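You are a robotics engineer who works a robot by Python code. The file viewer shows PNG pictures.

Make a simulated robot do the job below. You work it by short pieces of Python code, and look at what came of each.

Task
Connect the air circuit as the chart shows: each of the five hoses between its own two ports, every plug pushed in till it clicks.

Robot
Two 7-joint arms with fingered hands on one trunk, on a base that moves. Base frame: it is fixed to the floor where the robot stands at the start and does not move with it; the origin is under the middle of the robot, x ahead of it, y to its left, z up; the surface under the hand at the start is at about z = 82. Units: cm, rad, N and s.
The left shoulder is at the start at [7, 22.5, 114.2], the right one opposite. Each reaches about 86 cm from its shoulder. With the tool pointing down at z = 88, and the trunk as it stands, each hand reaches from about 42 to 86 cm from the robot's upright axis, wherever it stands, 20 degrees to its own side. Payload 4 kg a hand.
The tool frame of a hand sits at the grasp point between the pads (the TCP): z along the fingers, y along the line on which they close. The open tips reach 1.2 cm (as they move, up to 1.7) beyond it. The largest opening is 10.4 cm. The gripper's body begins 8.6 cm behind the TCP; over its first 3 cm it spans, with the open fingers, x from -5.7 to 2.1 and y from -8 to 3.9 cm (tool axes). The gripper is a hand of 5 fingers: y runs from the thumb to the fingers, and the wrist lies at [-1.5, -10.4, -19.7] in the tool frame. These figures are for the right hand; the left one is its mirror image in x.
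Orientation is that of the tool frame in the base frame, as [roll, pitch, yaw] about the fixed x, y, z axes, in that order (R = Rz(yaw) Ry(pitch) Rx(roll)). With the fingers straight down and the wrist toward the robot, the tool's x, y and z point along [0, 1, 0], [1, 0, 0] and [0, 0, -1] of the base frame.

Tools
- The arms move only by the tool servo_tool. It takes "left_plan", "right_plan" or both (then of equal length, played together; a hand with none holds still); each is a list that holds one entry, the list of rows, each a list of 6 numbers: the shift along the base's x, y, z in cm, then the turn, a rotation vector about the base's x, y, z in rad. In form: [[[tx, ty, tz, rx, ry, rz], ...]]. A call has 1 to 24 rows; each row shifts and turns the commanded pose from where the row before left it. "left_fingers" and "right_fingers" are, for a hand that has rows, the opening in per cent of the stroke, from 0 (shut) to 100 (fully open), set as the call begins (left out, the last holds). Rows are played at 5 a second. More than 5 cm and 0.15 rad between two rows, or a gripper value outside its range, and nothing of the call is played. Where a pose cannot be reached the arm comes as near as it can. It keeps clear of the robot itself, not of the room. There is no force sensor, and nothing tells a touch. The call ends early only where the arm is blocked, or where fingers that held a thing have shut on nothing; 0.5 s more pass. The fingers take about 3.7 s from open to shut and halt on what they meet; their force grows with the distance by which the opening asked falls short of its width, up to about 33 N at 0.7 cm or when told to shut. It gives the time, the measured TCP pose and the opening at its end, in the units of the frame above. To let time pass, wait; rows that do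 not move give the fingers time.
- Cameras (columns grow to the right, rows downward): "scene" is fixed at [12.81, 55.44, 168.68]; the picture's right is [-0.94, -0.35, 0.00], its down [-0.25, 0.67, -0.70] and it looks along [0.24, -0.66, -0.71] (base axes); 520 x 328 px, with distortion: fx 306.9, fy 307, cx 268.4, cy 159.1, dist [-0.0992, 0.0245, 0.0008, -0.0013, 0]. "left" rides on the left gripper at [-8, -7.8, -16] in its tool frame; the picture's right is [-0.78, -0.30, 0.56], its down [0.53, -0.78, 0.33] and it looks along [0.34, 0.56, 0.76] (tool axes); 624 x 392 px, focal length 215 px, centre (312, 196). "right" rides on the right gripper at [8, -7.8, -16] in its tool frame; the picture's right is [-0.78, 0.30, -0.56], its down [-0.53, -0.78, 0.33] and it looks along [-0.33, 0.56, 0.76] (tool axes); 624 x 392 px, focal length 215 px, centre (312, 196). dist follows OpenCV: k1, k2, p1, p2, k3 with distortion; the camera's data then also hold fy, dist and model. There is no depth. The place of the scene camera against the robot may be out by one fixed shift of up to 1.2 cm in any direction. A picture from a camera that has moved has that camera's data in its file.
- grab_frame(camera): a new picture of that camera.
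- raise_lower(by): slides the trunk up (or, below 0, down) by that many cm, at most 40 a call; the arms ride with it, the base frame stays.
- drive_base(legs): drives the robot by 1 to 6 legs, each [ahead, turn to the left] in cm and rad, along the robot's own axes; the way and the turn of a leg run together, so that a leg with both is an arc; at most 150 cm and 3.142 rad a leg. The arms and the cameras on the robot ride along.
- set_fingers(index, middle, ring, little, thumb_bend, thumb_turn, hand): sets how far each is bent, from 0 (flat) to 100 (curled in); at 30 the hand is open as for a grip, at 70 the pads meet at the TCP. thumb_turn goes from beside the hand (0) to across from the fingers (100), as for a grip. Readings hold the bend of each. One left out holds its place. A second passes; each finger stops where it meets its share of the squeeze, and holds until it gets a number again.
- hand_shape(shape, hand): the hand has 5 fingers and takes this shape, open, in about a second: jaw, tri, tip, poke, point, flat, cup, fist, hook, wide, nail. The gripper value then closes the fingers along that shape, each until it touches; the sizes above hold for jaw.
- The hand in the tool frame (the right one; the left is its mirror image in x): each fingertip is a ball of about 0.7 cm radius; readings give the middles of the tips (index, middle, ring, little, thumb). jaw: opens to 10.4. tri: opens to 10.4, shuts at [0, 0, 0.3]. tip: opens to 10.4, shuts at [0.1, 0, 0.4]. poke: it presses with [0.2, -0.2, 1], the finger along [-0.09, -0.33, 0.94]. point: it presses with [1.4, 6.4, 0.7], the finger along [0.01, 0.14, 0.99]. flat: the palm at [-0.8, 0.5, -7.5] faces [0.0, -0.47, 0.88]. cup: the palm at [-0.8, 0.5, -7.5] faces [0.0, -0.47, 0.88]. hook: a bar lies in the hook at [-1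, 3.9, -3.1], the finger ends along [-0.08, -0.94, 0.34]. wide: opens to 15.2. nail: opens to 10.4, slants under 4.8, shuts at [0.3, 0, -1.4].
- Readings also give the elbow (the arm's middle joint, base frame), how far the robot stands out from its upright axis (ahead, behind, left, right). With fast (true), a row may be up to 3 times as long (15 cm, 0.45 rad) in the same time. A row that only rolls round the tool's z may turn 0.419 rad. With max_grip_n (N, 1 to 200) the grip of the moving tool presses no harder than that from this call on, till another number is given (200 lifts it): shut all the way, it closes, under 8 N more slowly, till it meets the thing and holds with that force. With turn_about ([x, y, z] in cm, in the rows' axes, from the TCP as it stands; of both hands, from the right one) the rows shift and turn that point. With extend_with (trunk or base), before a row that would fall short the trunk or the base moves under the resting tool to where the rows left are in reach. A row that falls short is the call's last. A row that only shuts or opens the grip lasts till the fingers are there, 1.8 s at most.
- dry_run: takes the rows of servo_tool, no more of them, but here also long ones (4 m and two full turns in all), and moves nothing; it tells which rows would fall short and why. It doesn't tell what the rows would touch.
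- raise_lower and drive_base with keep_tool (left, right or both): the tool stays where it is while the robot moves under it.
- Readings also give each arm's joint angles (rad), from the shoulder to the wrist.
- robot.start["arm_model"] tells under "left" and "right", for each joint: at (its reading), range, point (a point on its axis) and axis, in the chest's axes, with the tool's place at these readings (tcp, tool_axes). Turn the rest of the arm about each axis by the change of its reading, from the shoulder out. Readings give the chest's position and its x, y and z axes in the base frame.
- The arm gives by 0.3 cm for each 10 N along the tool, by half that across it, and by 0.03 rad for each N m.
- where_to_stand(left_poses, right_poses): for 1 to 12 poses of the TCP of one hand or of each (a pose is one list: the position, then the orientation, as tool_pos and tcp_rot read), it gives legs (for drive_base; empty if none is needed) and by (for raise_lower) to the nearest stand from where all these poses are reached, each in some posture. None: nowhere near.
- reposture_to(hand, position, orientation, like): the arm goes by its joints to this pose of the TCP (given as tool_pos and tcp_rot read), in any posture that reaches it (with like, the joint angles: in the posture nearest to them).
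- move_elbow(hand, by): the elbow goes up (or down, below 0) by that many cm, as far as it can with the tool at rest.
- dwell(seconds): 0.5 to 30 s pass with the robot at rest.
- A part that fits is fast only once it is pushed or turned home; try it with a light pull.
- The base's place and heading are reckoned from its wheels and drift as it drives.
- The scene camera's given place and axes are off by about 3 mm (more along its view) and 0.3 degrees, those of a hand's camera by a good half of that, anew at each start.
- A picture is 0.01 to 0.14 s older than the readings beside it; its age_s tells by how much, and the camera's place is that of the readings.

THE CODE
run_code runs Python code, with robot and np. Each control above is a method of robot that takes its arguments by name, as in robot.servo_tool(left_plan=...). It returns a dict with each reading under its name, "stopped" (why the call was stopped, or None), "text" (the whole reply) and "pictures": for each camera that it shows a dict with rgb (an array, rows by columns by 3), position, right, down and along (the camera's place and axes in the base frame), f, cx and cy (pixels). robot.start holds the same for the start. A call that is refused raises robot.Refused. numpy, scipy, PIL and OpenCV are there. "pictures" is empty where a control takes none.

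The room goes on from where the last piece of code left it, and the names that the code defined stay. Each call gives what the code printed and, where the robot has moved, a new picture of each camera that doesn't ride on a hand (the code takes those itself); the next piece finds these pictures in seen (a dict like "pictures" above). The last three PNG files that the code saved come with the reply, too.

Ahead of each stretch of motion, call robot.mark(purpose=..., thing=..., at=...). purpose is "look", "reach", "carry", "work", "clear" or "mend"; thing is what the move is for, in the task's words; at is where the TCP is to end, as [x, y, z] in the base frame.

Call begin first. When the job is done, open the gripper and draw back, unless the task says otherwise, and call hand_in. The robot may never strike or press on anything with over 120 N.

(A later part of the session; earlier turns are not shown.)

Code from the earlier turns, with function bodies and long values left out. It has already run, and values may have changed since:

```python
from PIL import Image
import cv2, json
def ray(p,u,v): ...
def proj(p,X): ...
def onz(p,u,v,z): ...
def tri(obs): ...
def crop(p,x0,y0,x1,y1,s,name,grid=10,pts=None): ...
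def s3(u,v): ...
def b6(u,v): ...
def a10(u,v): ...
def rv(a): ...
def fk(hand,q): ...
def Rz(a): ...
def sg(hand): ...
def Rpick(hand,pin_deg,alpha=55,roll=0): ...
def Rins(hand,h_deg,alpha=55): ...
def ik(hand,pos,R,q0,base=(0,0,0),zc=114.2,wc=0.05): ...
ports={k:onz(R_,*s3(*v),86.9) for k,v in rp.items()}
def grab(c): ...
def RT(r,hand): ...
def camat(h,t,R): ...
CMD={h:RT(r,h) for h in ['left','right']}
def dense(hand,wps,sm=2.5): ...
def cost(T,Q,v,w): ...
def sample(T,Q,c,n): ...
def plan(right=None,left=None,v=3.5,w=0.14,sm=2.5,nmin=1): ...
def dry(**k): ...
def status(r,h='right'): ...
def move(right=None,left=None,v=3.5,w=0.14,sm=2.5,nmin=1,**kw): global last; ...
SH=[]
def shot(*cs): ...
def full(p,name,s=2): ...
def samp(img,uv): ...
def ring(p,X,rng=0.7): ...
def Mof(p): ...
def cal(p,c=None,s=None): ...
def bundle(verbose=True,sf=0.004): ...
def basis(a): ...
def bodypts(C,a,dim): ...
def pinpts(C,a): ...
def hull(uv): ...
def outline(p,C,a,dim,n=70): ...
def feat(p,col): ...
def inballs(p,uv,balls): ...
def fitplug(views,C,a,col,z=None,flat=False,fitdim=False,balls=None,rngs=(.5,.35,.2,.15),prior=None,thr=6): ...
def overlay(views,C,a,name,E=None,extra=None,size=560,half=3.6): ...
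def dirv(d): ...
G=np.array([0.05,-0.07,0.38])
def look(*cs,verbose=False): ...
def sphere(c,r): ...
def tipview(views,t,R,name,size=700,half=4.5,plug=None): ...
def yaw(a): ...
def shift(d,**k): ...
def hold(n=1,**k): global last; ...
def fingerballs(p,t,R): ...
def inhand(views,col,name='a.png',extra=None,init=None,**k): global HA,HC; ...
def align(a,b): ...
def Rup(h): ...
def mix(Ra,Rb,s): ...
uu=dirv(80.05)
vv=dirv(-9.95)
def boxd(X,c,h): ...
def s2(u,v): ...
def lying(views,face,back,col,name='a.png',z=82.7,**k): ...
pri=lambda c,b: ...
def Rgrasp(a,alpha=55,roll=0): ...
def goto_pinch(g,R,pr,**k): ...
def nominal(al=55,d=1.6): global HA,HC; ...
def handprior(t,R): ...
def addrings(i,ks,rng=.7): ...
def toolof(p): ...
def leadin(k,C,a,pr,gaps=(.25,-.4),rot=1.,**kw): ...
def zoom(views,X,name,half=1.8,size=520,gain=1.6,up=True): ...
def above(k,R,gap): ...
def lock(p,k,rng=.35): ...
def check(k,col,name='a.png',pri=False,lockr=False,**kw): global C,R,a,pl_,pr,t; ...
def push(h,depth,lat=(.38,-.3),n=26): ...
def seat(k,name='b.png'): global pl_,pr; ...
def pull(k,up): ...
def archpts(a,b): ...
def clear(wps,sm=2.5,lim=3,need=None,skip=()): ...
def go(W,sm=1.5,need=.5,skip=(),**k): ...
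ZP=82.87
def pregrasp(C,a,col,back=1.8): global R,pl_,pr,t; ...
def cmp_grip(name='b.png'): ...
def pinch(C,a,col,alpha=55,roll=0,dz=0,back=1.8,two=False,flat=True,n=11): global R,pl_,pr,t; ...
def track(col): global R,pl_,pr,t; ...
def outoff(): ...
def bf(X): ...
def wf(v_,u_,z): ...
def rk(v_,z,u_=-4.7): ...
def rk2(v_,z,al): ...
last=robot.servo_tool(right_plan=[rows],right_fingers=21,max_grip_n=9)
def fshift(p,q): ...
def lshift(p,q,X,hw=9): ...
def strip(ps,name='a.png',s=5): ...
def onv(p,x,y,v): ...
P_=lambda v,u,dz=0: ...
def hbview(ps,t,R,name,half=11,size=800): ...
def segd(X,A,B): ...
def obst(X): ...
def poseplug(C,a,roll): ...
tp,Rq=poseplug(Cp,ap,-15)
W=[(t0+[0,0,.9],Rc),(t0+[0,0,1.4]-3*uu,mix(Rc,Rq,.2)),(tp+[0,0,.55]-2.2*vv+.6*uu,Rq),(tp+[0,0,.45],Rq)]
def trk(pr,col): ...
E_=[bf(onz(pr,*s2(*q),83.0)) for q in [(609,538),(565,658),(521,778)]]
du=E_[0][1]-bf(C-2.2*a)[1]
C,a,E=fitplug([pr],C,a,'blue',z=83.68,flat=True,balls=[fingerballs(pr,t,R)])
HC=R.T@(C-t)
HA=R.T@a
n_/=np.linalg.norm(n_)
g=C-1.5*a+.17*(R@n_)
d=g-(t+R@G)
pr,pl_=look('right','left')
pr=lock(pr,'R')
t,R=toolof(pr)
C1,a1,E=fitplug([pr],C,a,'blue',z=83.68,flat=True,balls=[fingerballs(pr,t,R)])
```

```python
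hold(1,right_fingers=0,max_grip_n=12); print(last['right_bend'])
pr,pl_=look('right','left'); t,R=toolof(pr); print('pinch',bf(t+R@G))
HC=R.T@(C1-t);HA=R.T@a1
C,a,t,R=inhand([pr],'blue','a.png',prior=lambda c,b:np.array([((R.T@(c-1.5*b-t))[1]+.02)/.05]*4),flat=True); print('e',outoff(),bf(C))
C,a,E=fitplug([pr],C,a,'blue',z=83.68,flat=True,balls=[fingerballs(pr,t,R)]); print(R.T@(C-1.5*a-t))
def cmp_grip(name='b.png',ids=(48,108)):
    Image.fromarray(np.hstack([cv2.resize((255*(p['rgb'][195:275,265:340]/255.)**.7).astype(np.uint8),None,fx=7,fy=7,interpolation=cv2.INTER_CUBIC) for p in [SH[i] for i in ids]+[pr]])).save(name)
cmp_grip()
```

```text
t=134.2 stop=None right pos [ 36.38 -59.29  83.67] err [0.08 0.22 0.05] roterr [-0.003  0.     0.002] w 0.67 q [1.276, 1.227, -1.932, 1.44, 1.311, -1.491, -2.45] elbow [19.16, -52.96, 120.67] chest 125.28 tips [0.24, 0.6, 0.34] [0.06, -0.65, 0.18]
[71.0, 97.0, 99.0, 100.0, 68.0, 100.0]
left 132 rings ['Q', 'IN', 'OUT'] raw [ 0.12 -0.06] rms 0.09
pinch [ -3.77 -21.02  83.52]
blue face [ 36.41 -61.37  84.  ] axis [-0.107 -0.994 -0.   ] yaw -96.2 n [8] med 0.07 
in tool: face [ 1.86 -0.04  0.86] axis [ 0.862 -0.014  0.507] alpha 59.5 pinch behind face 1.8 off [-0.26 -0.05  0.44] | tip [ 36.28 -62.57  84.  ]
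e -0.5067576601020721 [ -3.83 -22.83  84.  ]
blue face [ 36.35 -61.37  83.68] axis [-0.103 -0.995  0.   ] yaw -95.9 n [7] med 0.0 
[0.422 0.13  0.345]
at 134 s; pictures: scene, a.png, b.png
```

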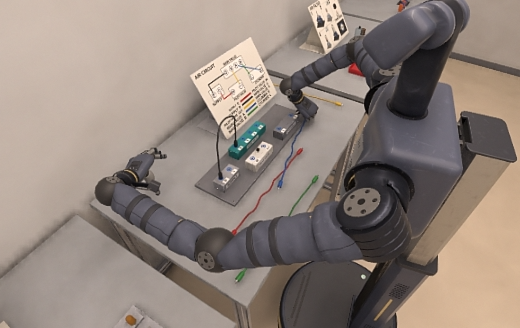

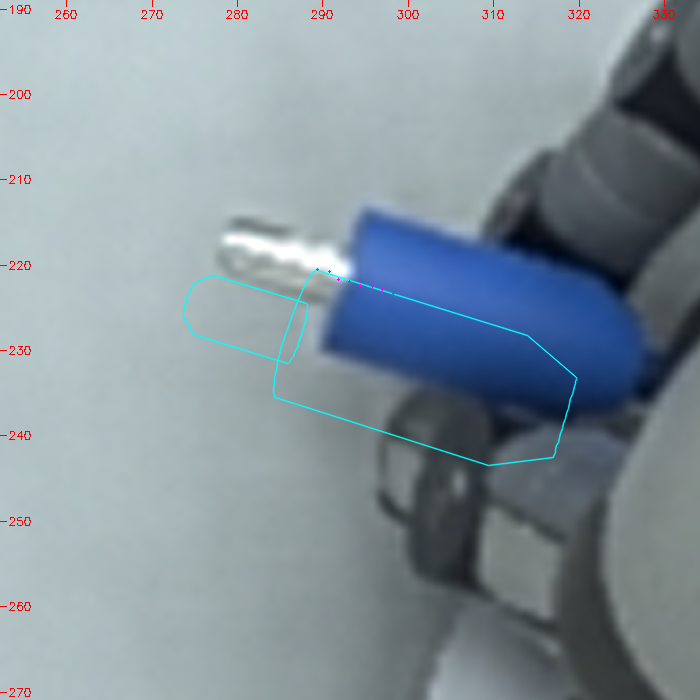

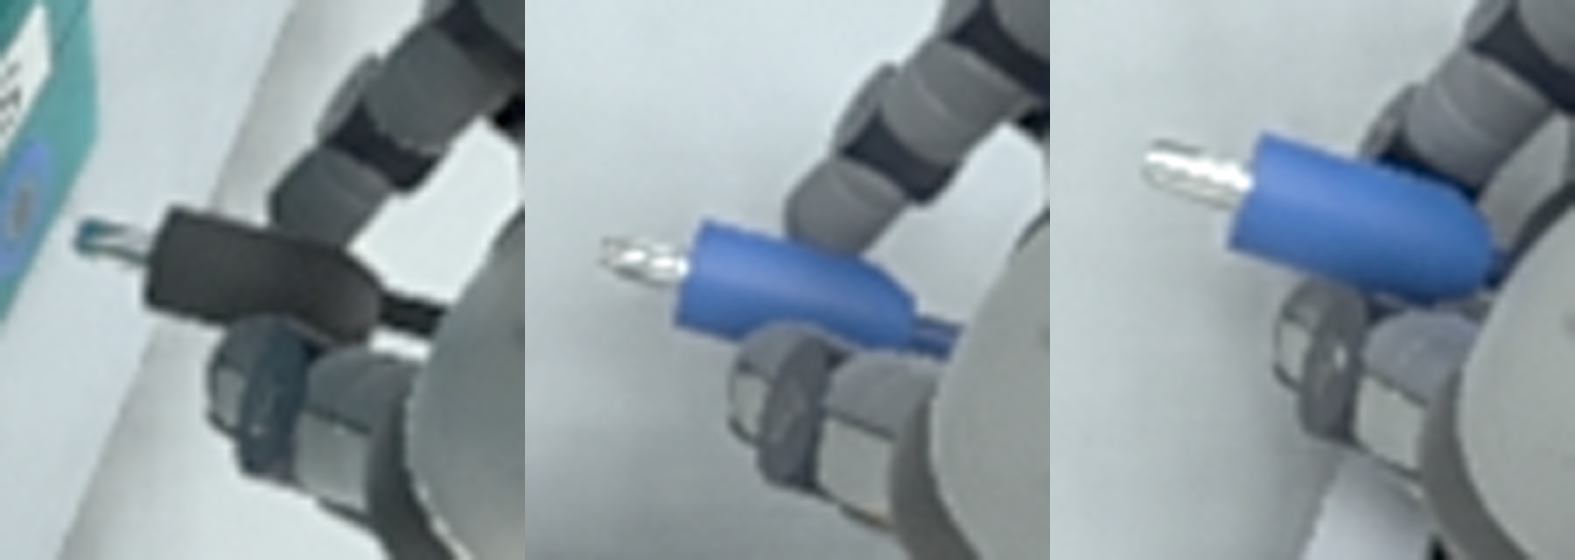

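```python
A_=onz(pr,292.6,222,85.);B_=onz(pr,326,231,85.)
C,a,E=fitplug([pr],A_,A_-B_,'blue'); print(bf(C),R.T@(C-t),R.T@a)
C,a,E=fitplug([pr,pl_],C,a,'blue',rngs=(.3,.2,.15)); print(bf(C),R.T@(C-t),R.T@a); overlay([pr,pl_],C,a,'a.png',E,size=700)
zoom([pl_,cal(SH[130])],t+R@np.array([0,0,-1.]),'b.png',4.5,750,gain=2.)
print(last['text'])
```

```text
blue face [ 36.15 -60.8   85.99] axis [-0.063 -0.989  0.136] yaw -93.7 n [53] med 0.09 
[ -4.19 -22.31  85.99] [ 2.41  -0.237 -1.149] [ 0.913 -0.091  0.397]
blue face [ 36.11 -60.82  85.78] axis [-0.067 -0.991  0.117] yaw -93.9 n [53, 13] med 0.14 
[ -4.23 -22.33  85.78] [ 2.33  -0.149 -0.978] [ 0.906 -0.083  0.414]
time_s: 134.2
left_tool_pos: [67.43, 7.03, 98.18]
left_tcp_rot: [2.693, 0.129, 0.27]
left_gripper_width: 10.36
left_shape: jaw
left_bend: [30.0, 30.0, 30.0, 30.0, 30.0, 97.0]
left_fingertips: [[-0.61, 5.8, 0.32], [1.1, 5.87, 0.4], [2.78, 6.07, -0.03], [4.32, 5.72, -1.86], [-0.01, -5.88, 0.14]]
left_joint angles: [0.986, 0.216, -0.433, 0.796, 1.52, -1.326, -1.147]
left_elbow: [35.06, 28.76, 109.04]
right_tool_pos: [36.38, -59.29, 83.67]
right_tcp_rot: [-2.841, -0.511, -1.843]
right_gripper_width: 0.67
right_shape: tip
right_bend: [71.0, 97.0, 99.0, 100.0, 68.0, 100.0]
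right_fingertips: [[0.24, 0.6, 0.34], [-0.87, -0.38, -5.38], [-2.54, -0.76, -6.05], [-3.59, -0.88, -6.67], [0.06, -0.65, 0.18]]
right_joint angles: [1.276, 1.227, -1.932, 1.44, 1.311, -1.491, -2.45]
right_elbow: [19.16, -52.96, 120.67]
right joints allow a turn about the tool's z of: [2.094, -1.222]
trunk travel left (down, up): [-74.8, 19.2]
robot x, y, heading: [-0.34, 0.15, -0.002]
stands out: [74.2, 27.0, 35.6, 60.8]
chest position: [-0.01, -0.19, 125.28]
chest axes: [[1.0, 0.0, -0.0001], [0.0, 1.0, 0.0001], [0.0001, -0.0001, 1.0]]
at 134 s; pictures: a.png, b.png
```

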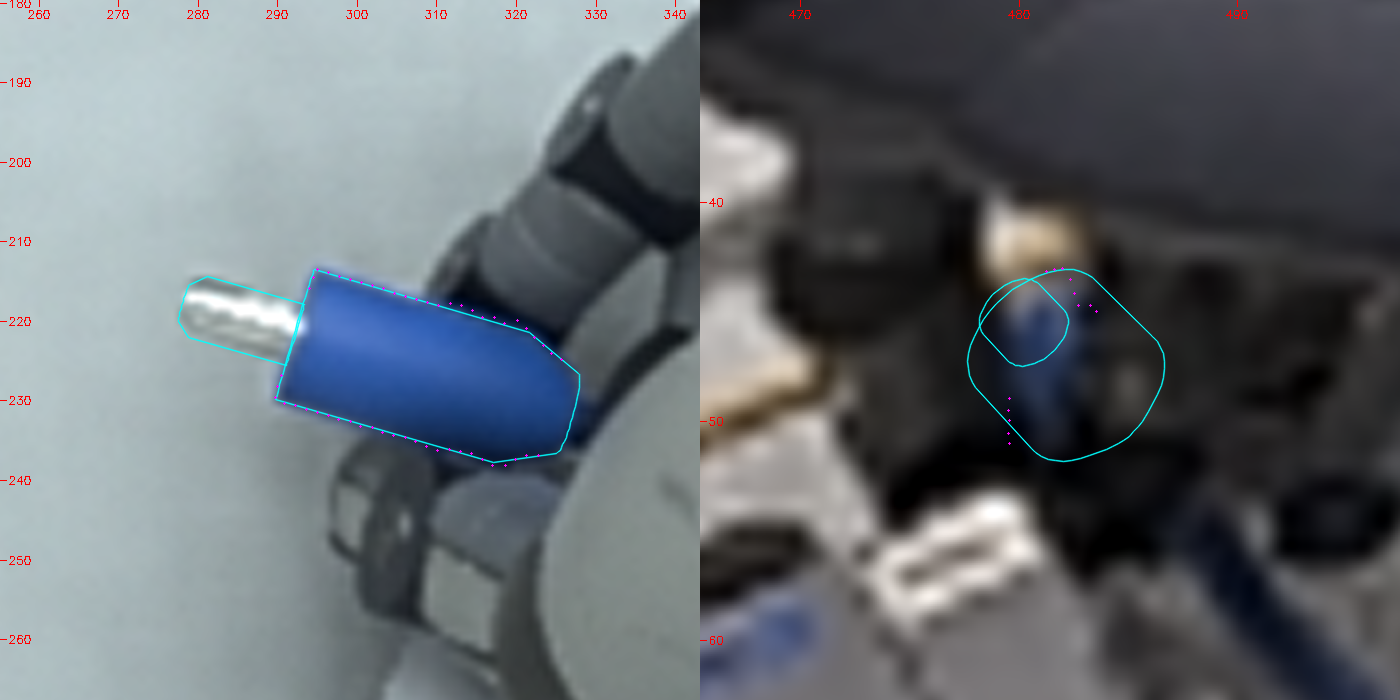

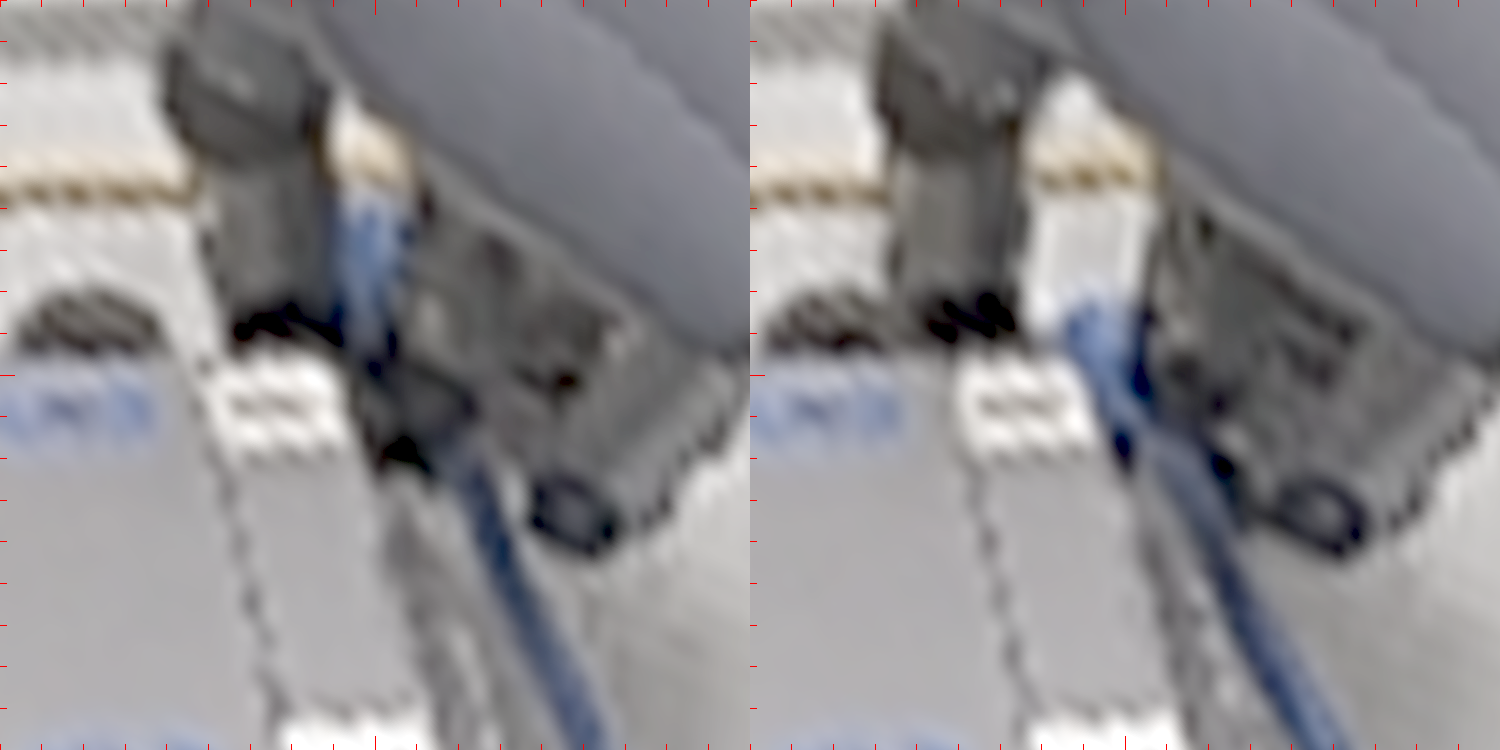

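```python
ids=[120,122,108,48,27,len(SH)-2,113,54]
T=[]
for i in ids:
    im=cv2.resize((255*(SH[i]['rgb'][198:268,280:335]/255.)**.6).astype(np.uint8),None,fx=8,fy=8,interpolation=cv2.INTER_CUBIC)
    for y in range(200,268,10): cv2.line(im,(0,(y-198)*8+4),(440,(y-198)*8+4),(255,200,0),1); cv2.putText(im,str(y),(2,(y-198)*8),0,.4,(255,0,0),1)
    for x in range(290,335,10): cv2.line(im,((x-280)*8+4,0),((x-280)*8+4,560),(255,200,0),1)
    cv2.putText(im,str(i),(380,550),0,.7,(255,0,0),2); T.append(im)
Image.fromarray(np.vstack([np.hstack(T[:4]),np.hstack(T[4:])])).save('a.png')
for d in ([1,0,0],[0,1,0],[0,0,1]): print(d,(proj(pr,t+R@(G+d))-proj(pr,t+R@G)).round(1))
```

```text
[1, 0, 0] [-8.7 -5.2]
[0, 1, 0] [ 3.3 -9.4]
[0, 0, 1] [-5.6  1.9]
at 134 s; pictures: a.png
```

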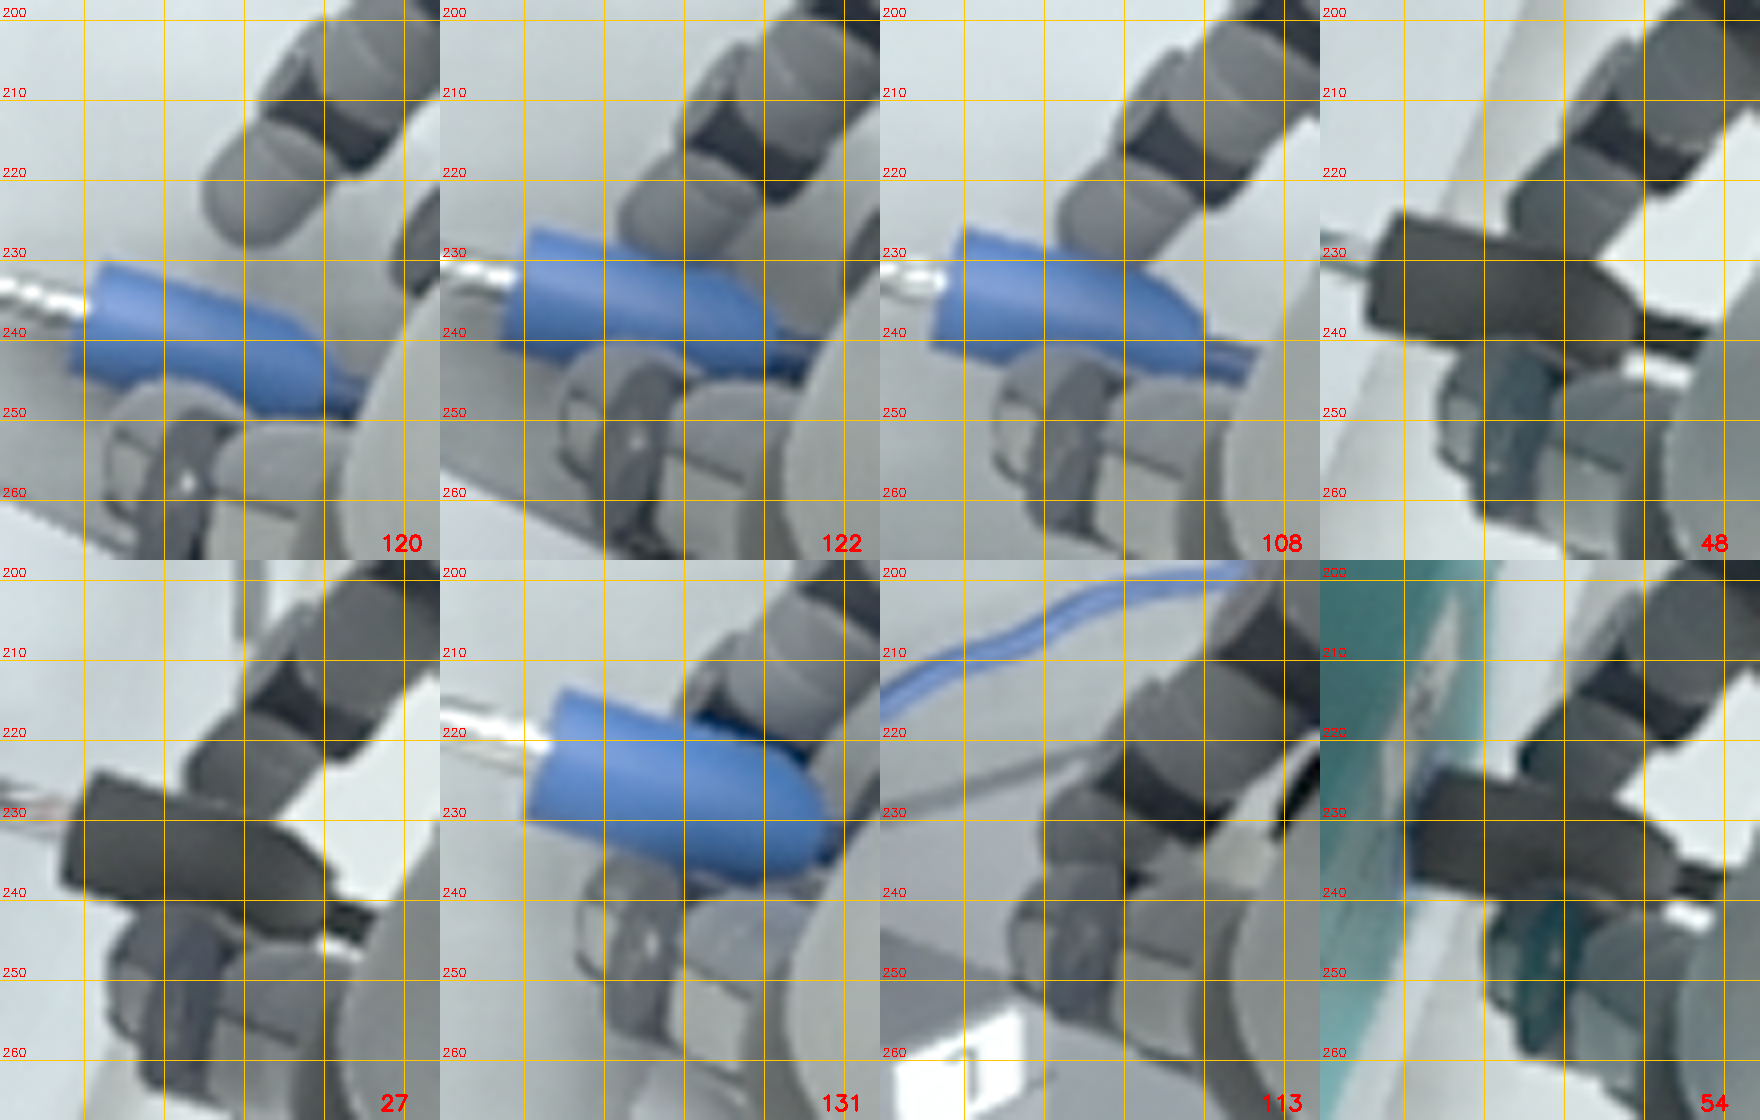

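```python
robot.mark(purpose='mend',thing='blue hose plug',at=(CMD['right'][0]+[0,0,.45]).round(1).tolist())
shift([0,0,.47],v=.25,right_fingers=17)
pr,pl_=look('right','left'); t,R=toolof(pr); print('pinch',bf(t+R@G))
tipview([pr,pl_],t,R,'a.png',plug=(C1,a1)); zoom([pl_,cal(SH[125])],wf(-4,-21,84.5),'b.png',3.5,700,gain=2.)
```

```text
t=135.1 stop=None right pos [ 36.46 -59.46  84.13] err [0.16 0.05 0.04] roterr [ 0.    -0.001  0.001] w 1.73 q [1.283, 1.236, -1.929, 1.45, 1.309, -1.501, -2.452] elbow [18.76, -53.11, 121.26] chest 125.28 tips [0.06, 1.13, 0.32] [-0.04, -1.21, 0.21]
left 134 rings ['Q', 'IN'] raw [0.04 0.05] rms 0.07
pinch [ -4.11 -21.1   83.99]
at 135 s; pictures: scene, a.png, b.png
```

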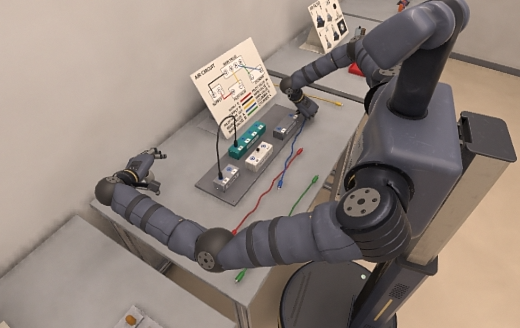

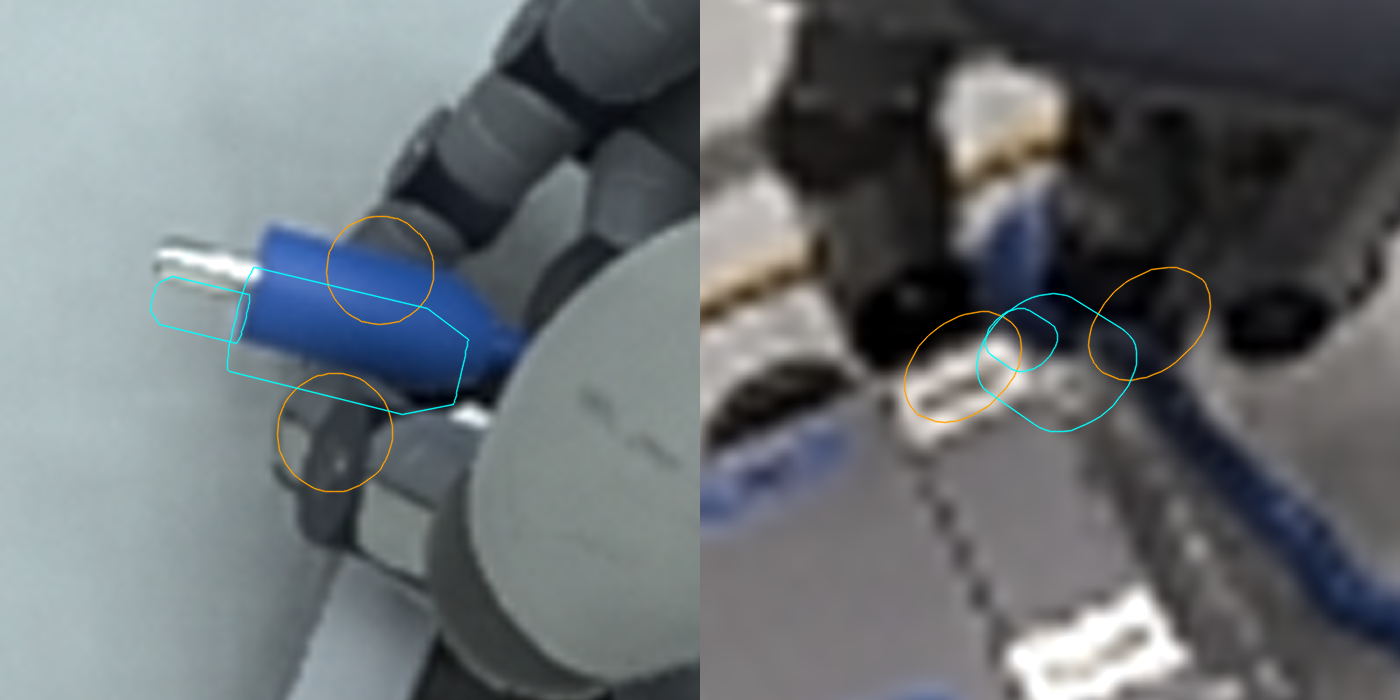

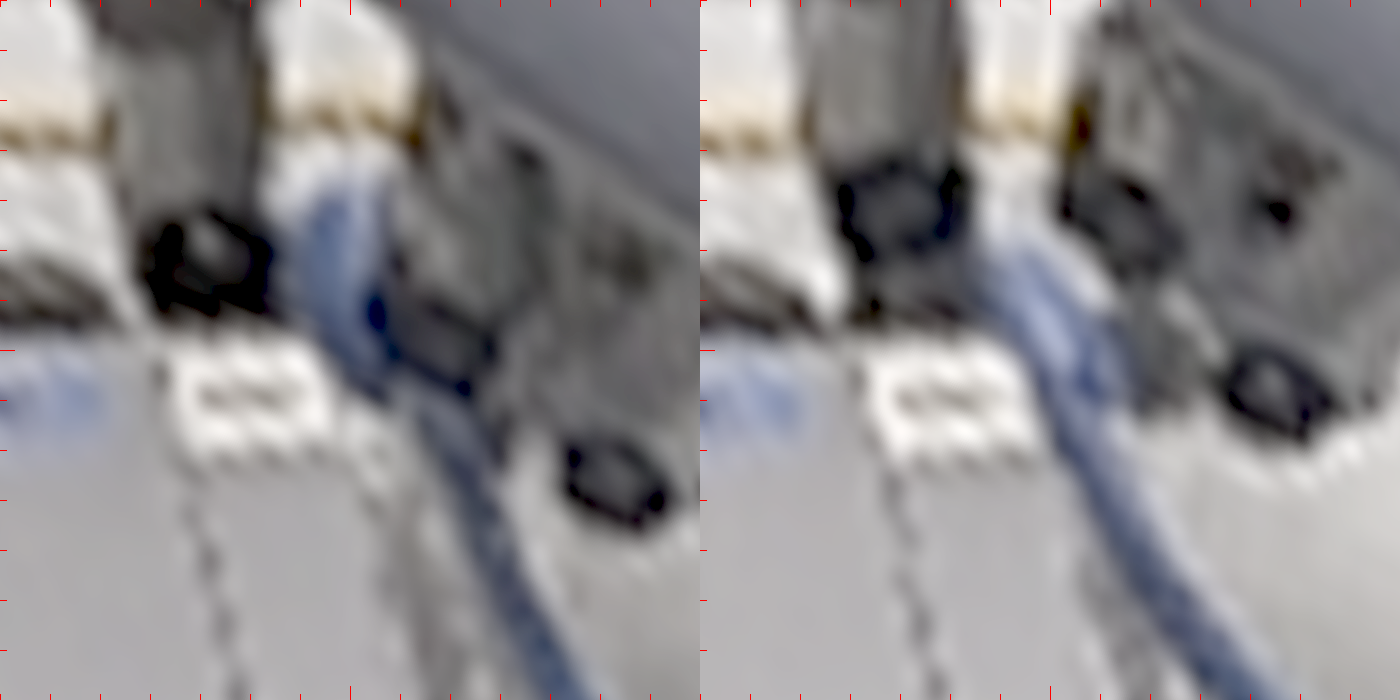

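```python
hold(1,right_fingers=22)
pr,pl_=look('right','left'); t,R=toolof(pr); print('pinch',bf(t+R@G))
tipview([pr,pl_],t,R,'a.png',plug=(C1,a1)); zoom([pl_,cal(SH[128])],wf(-4,-21,84.5),'b.png',3.5,700,gain=2.)
```

```text
t=136.2 stop=None right pos [ 36.43 -59.47  84.14] err [0.13 0.04 0.05] roterr [ 0.    -0.001  0.001] w 2.43 q [1.283, 1.236, -1.929, 1.45, 1.307, -1.501, -2.452] elbow [18.76, -53.11, 121.26] chest 125.28 tips [0.03, 1.79, 0.25] [-0.02, -1.89, 0.32]
left 136 rings ['Q', 'IN'] raw [ 0.18 -0.05] rms 0.06
pinch [ -4.12 -21.1   83.99]
at 136 s; pictures: scene, a.png, b.png
```

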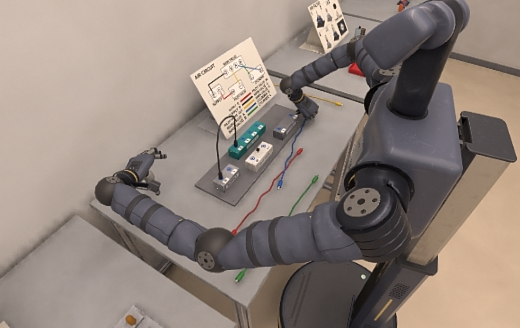

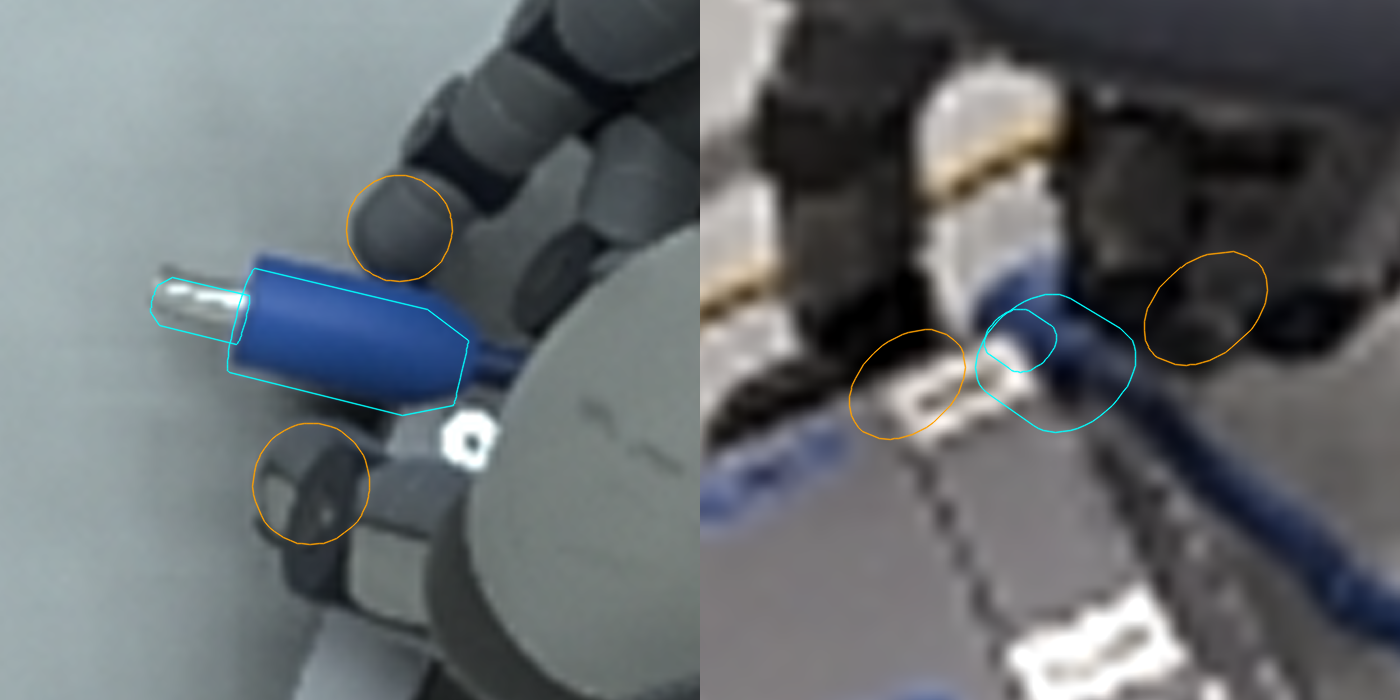

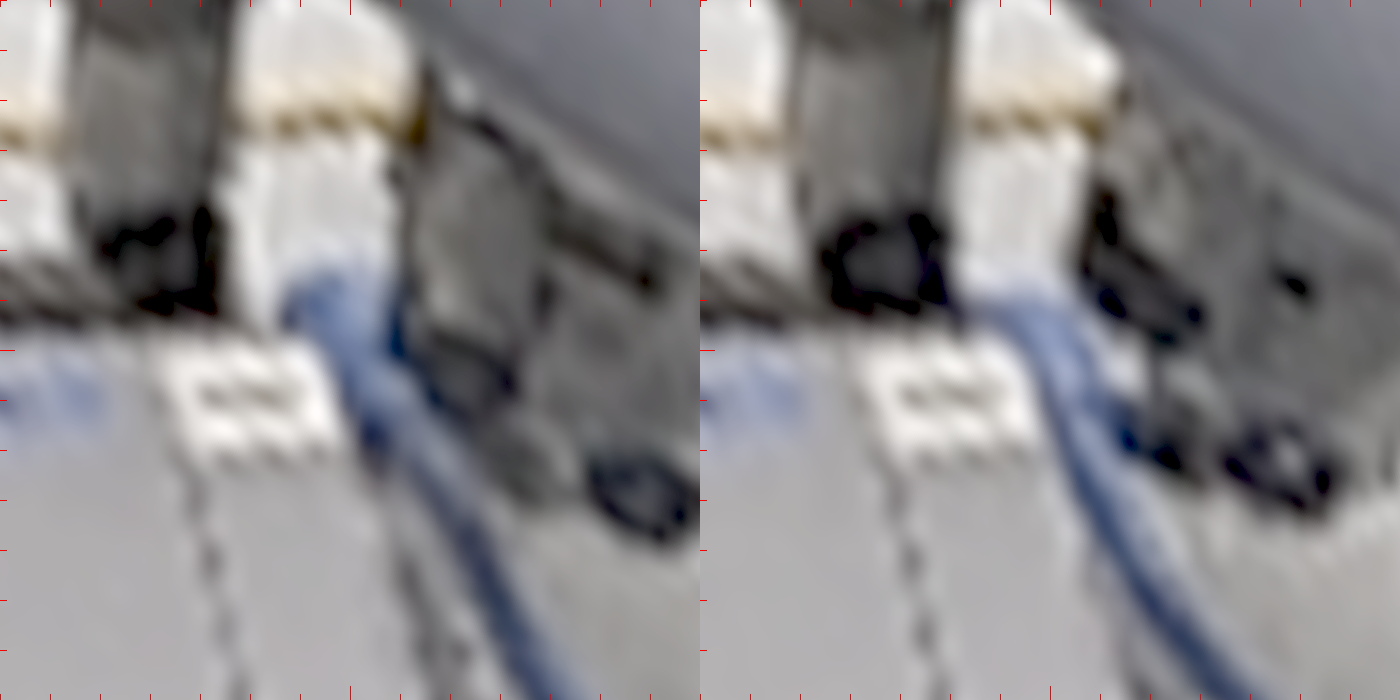

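```python
tr,Rr=RT(last,'right'); print('reading',tr,'cam',t)
for z in (83.7,83.8):
    dz=t[2]-tr[2]
    C,a,E=fitplug([pr],C1,a1,'blue',z=z+dz,balls=[fingerballs(pr,t,R)],prior=lambda c,b:np.array([(b[2]-.05)/.01]*4))
    HC=R.T@(C-t);HA=R.T@a; m=HC-1.5*HA; print('mid',m.round(2),'e',round(outoff(),2),'axis',HA.round(3),'behind',round((HC-G)@HA,2),'px',proj(pr,C-1.5*a).round(1))
overlay([pr],C,a,'a.png',E,size=700)
```

```text
reading [ 36.43 -59.47  84.14] cam [ 36.311 -59.375  84.269]
blue face [ 36.14 -61.05  83.89] axis [-0.025 -0.998  0.05 ] yaw -91.4 n [46] med 0.22 
mid [-0.04  0.22  0.45] e 0.11 axis [ 0.87  -0.107  0.481] behind 1.43 px [306.7 234.5]
blue face [ 36.16 -61.05  83.99] axis [-0.022 -0.999  0.05 ] yaw -91.3 n [46] med 0.22 
mid [0.   0.18 0.37] e 0.01 axis [ 0.869 -0.11   0.482] behind 1.42 px [306.7 234.5]
at 136 s; pictures: a.png
```

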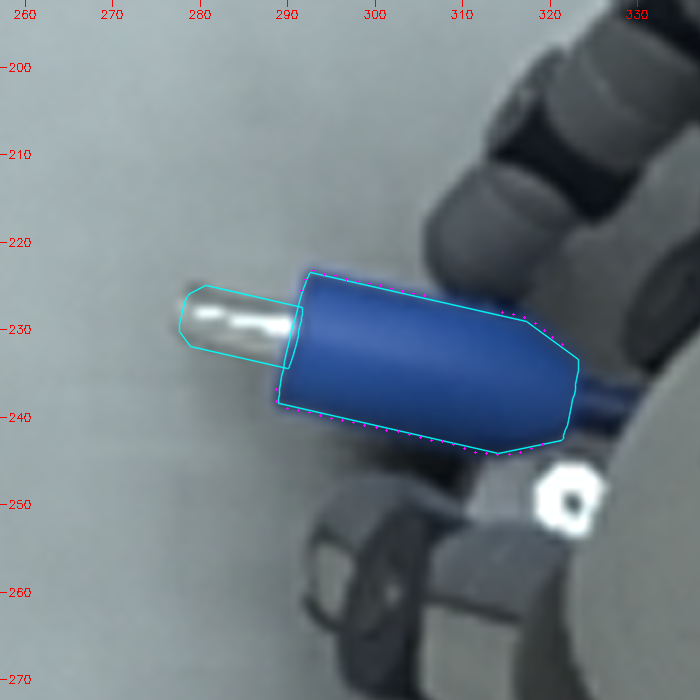

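```python
robot.mark(purpose='reach',thing='blue hose plug',at=CMD['right'][0].round(1).tolist())
hold(1,right_fingers=0,max_grip_n=7); print(last['right_bend'])
pr,pl_=look('right','left'); t,R=toolof(pr)
def sheet(ids,name='a.png'):
    T=[]
    for i in ids:
        im=cv2.resize((255*(SH[i]['rgb'][198:268,272:335]/255.)**.6).astype(np.uint8),None,fx=7,fy=7,interpolation=cv2.INTER_CUBIC)
        for y in range(200,268,10): cv2.line(im,(0,(y-198)*7+3),(441,(y-198)*7+3),(255,200,0),1); cv2.putText(im,str(y),(2,(y-198)*7),0,.4,(255,0,0),1)
        for x in range(280,335,10): cv2.line(im,((x-272)*7+3,0),((x-272)*7+3,490),(255,200,0),1)
        cv2.putText(im,str(i),(380,480),0,.7,(255,0,0),2); T.append(im)
    Image.fromarray(np.hstack(T)).save(name)
sheet([48,122,len(SH)-2]); zoom([pl_,cal(SH[136])],wf(-4,-21,84.5),'b.png',3.5,600,gain=2.)
HC=HC-[0,.2,0]; C,a=trk(pr,'blue')
```

```text
t=137.7 stop=None right pos [ 36.43 -59.47  84.14] err [0.13 0.04 0.05] roterr [ 0.    -0.001  0.001] w 1.37 q [1.283, 1.236, -1.929, 1.45, 1.307, -1.501, -2.452] elbow [18.76, -53.11, 121.26] chest 125.28 tips [0.08, 1.23, 0.39] [0.02, -1.21, 0.26]
[65.0, 97.0, 99.0, 100.0, 66.0, 100.0]
left 138 rings ['Q', 'IN', 'OUT'] raw [ 0.13 -0.08] rms 0.07
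blue face [ 36.08 -61.1   83.97] axis [-0.013 -0.999  0.052] yaw -90.8 n [22] med 0.09 
image: face [290.55 229.96] was [290.11 232.8 ] mid [306.37 233.4 ] was [306.03 236.42]
at 138 s; pictures: scene, a.png, b.png
```

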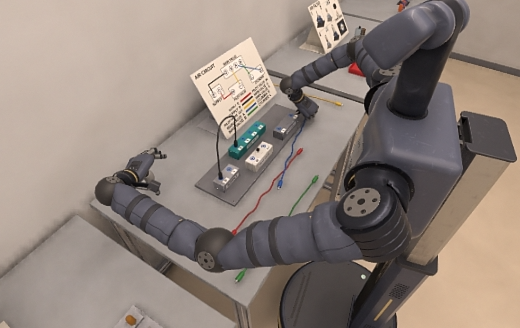

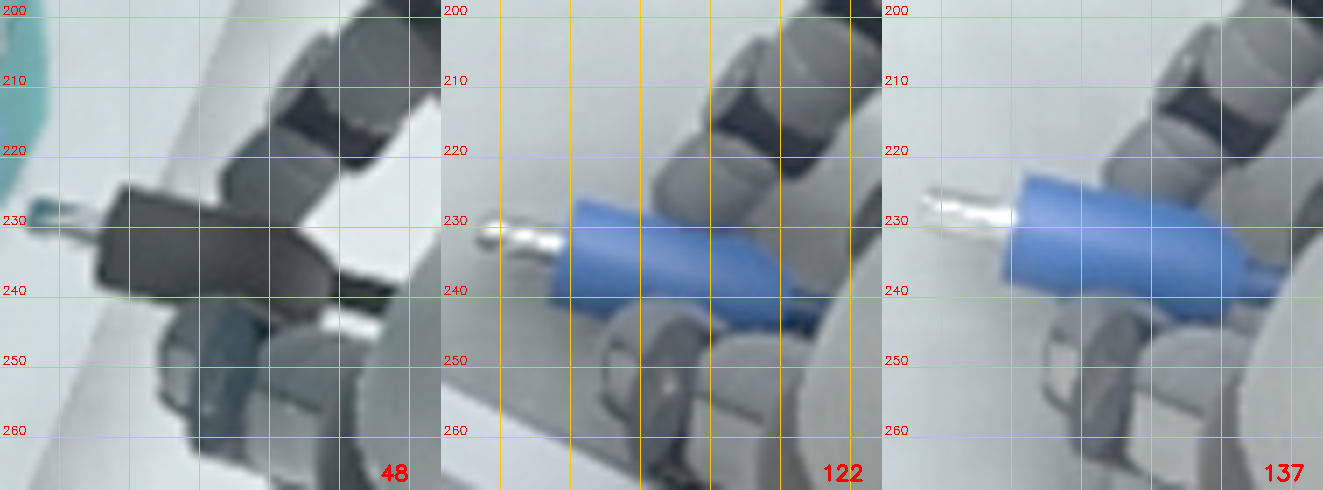

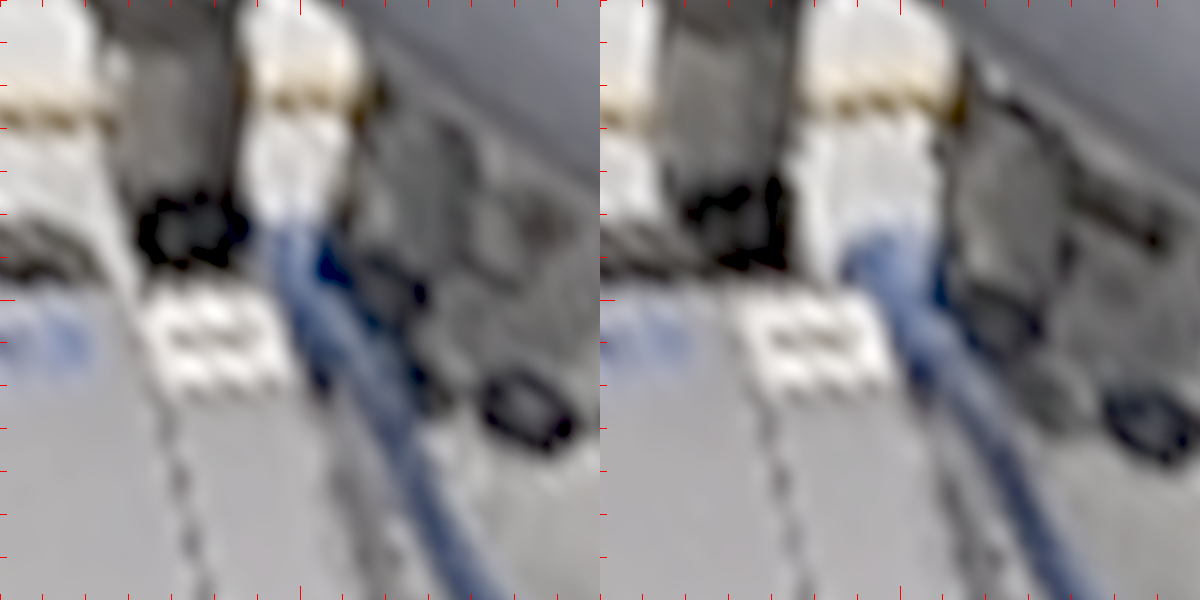

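```python
HA=R.T@a; HC=R.T@(C-t)
d_=R.T@(C-1.5*a-pr['position']); d_/=np.linalg.norm(d_); HC=HC+d_*((.07-(HC-1.5*HA)[1])/d_[1]); print(HC,HA,'e',outoff())
ps=look('scene'); crop(ps,215,95,335,215,8,'a.png'); full(pl_,'l.png')
```

```text
[ 1.566 -0.108  0.698] [ 0.869 -0.119  0.481] e -0.45689558375553085
at 138 s; pictures: a.png, l.png
```

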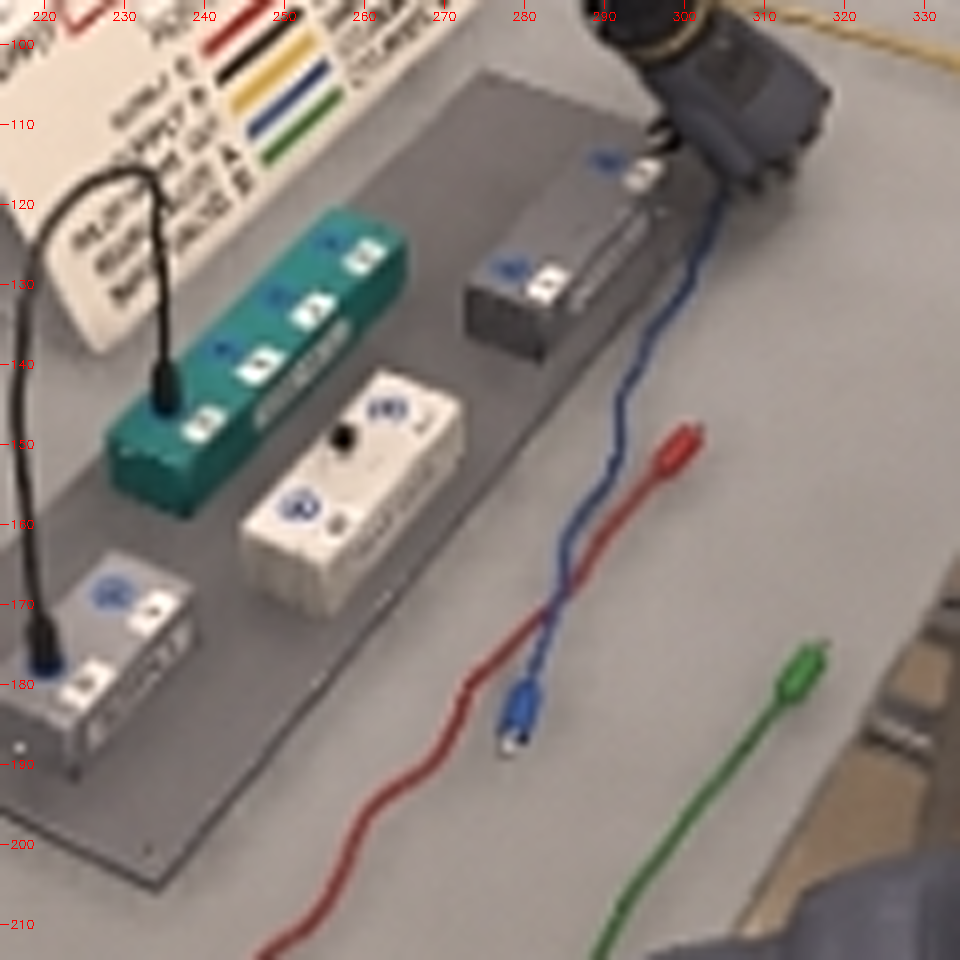

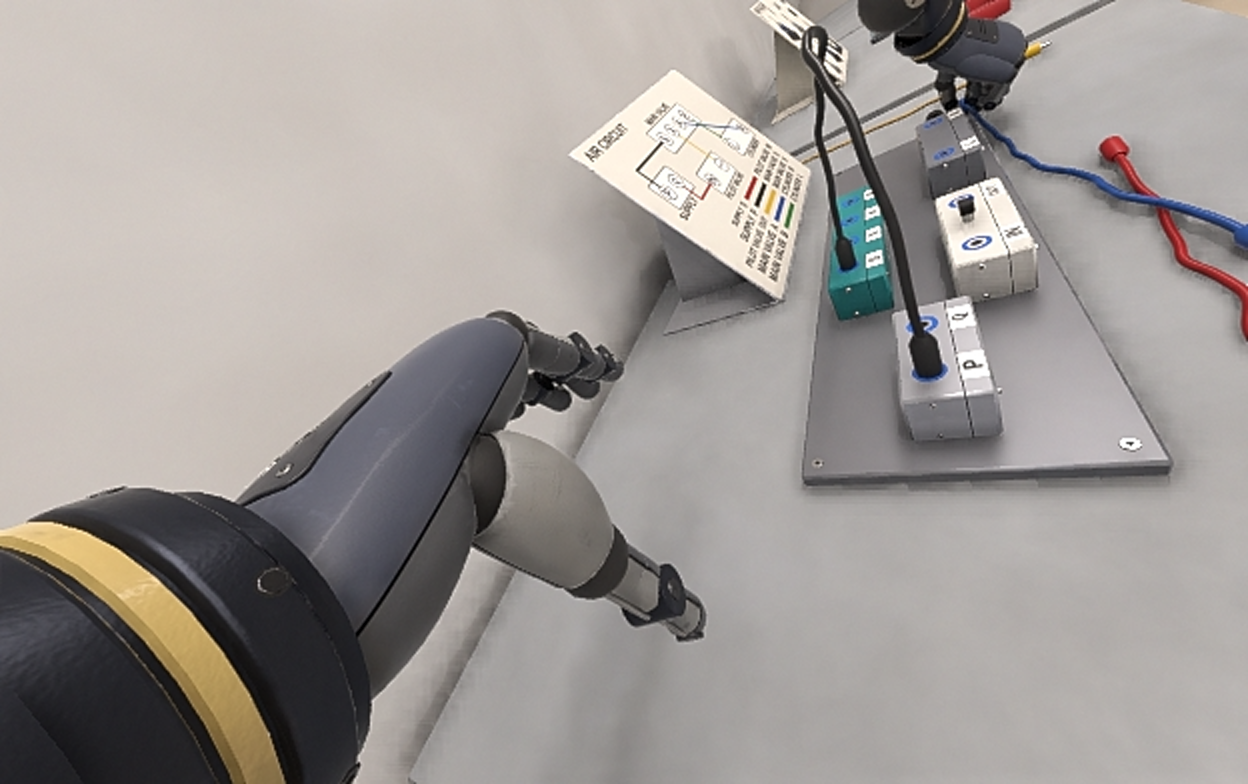

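```python
HC=HC+d_*.22
FAR=onz(ps,279,187,ZP); print('far',bf(FAR))
robot.mark(purpose='carry',thing='blue hose plug',at=(ports['A']+[0,0,4]).round(1).tolist())
shift(np.array([0,0,.8])-.3*vv,v=.4,right_fingers=0,max_grip_n=12); print(last['right_bend'])
pr,pl_=look('right','left'); t,R=toolof(pr); C,a=trk(pr,'blue'); sheet([48,137,len(SH)-2])
```

```text
far [-15.1   24.98  82.87]
t=138.8 stop=None right pos [ 36.08 -59.34  84.91] err [0.07 0.12 0.02] roterr [-0.001 -0.001  0.002] w 1.26 q [1.297, 1.257, -1.922, 1.482, 1.302, -1.522, -2.449] elbow [18.05, -53.03, 121.33] chest 125.28 tips [0.08, 1.23, 0.39] [0.05, -1.15, 0.16]
[65.0, 100.0, 100.0, 100.0, 66.0, 100.0]
left 141 rings ['Q', 'IN'] raw [ 0.25 -0.1 ] rms 0.07
blue face [ 35.93 -60.96  85.03] axis [-0.053 -0.998  0.041] yaw -93.0 n [21] med 0.05 
image: face [290.84 229.6 ] was [290.32 229.91] mid [306.74 233.7 ] was [306.37 233.4 ]
at 139 s; pictures: scene, a.png
```

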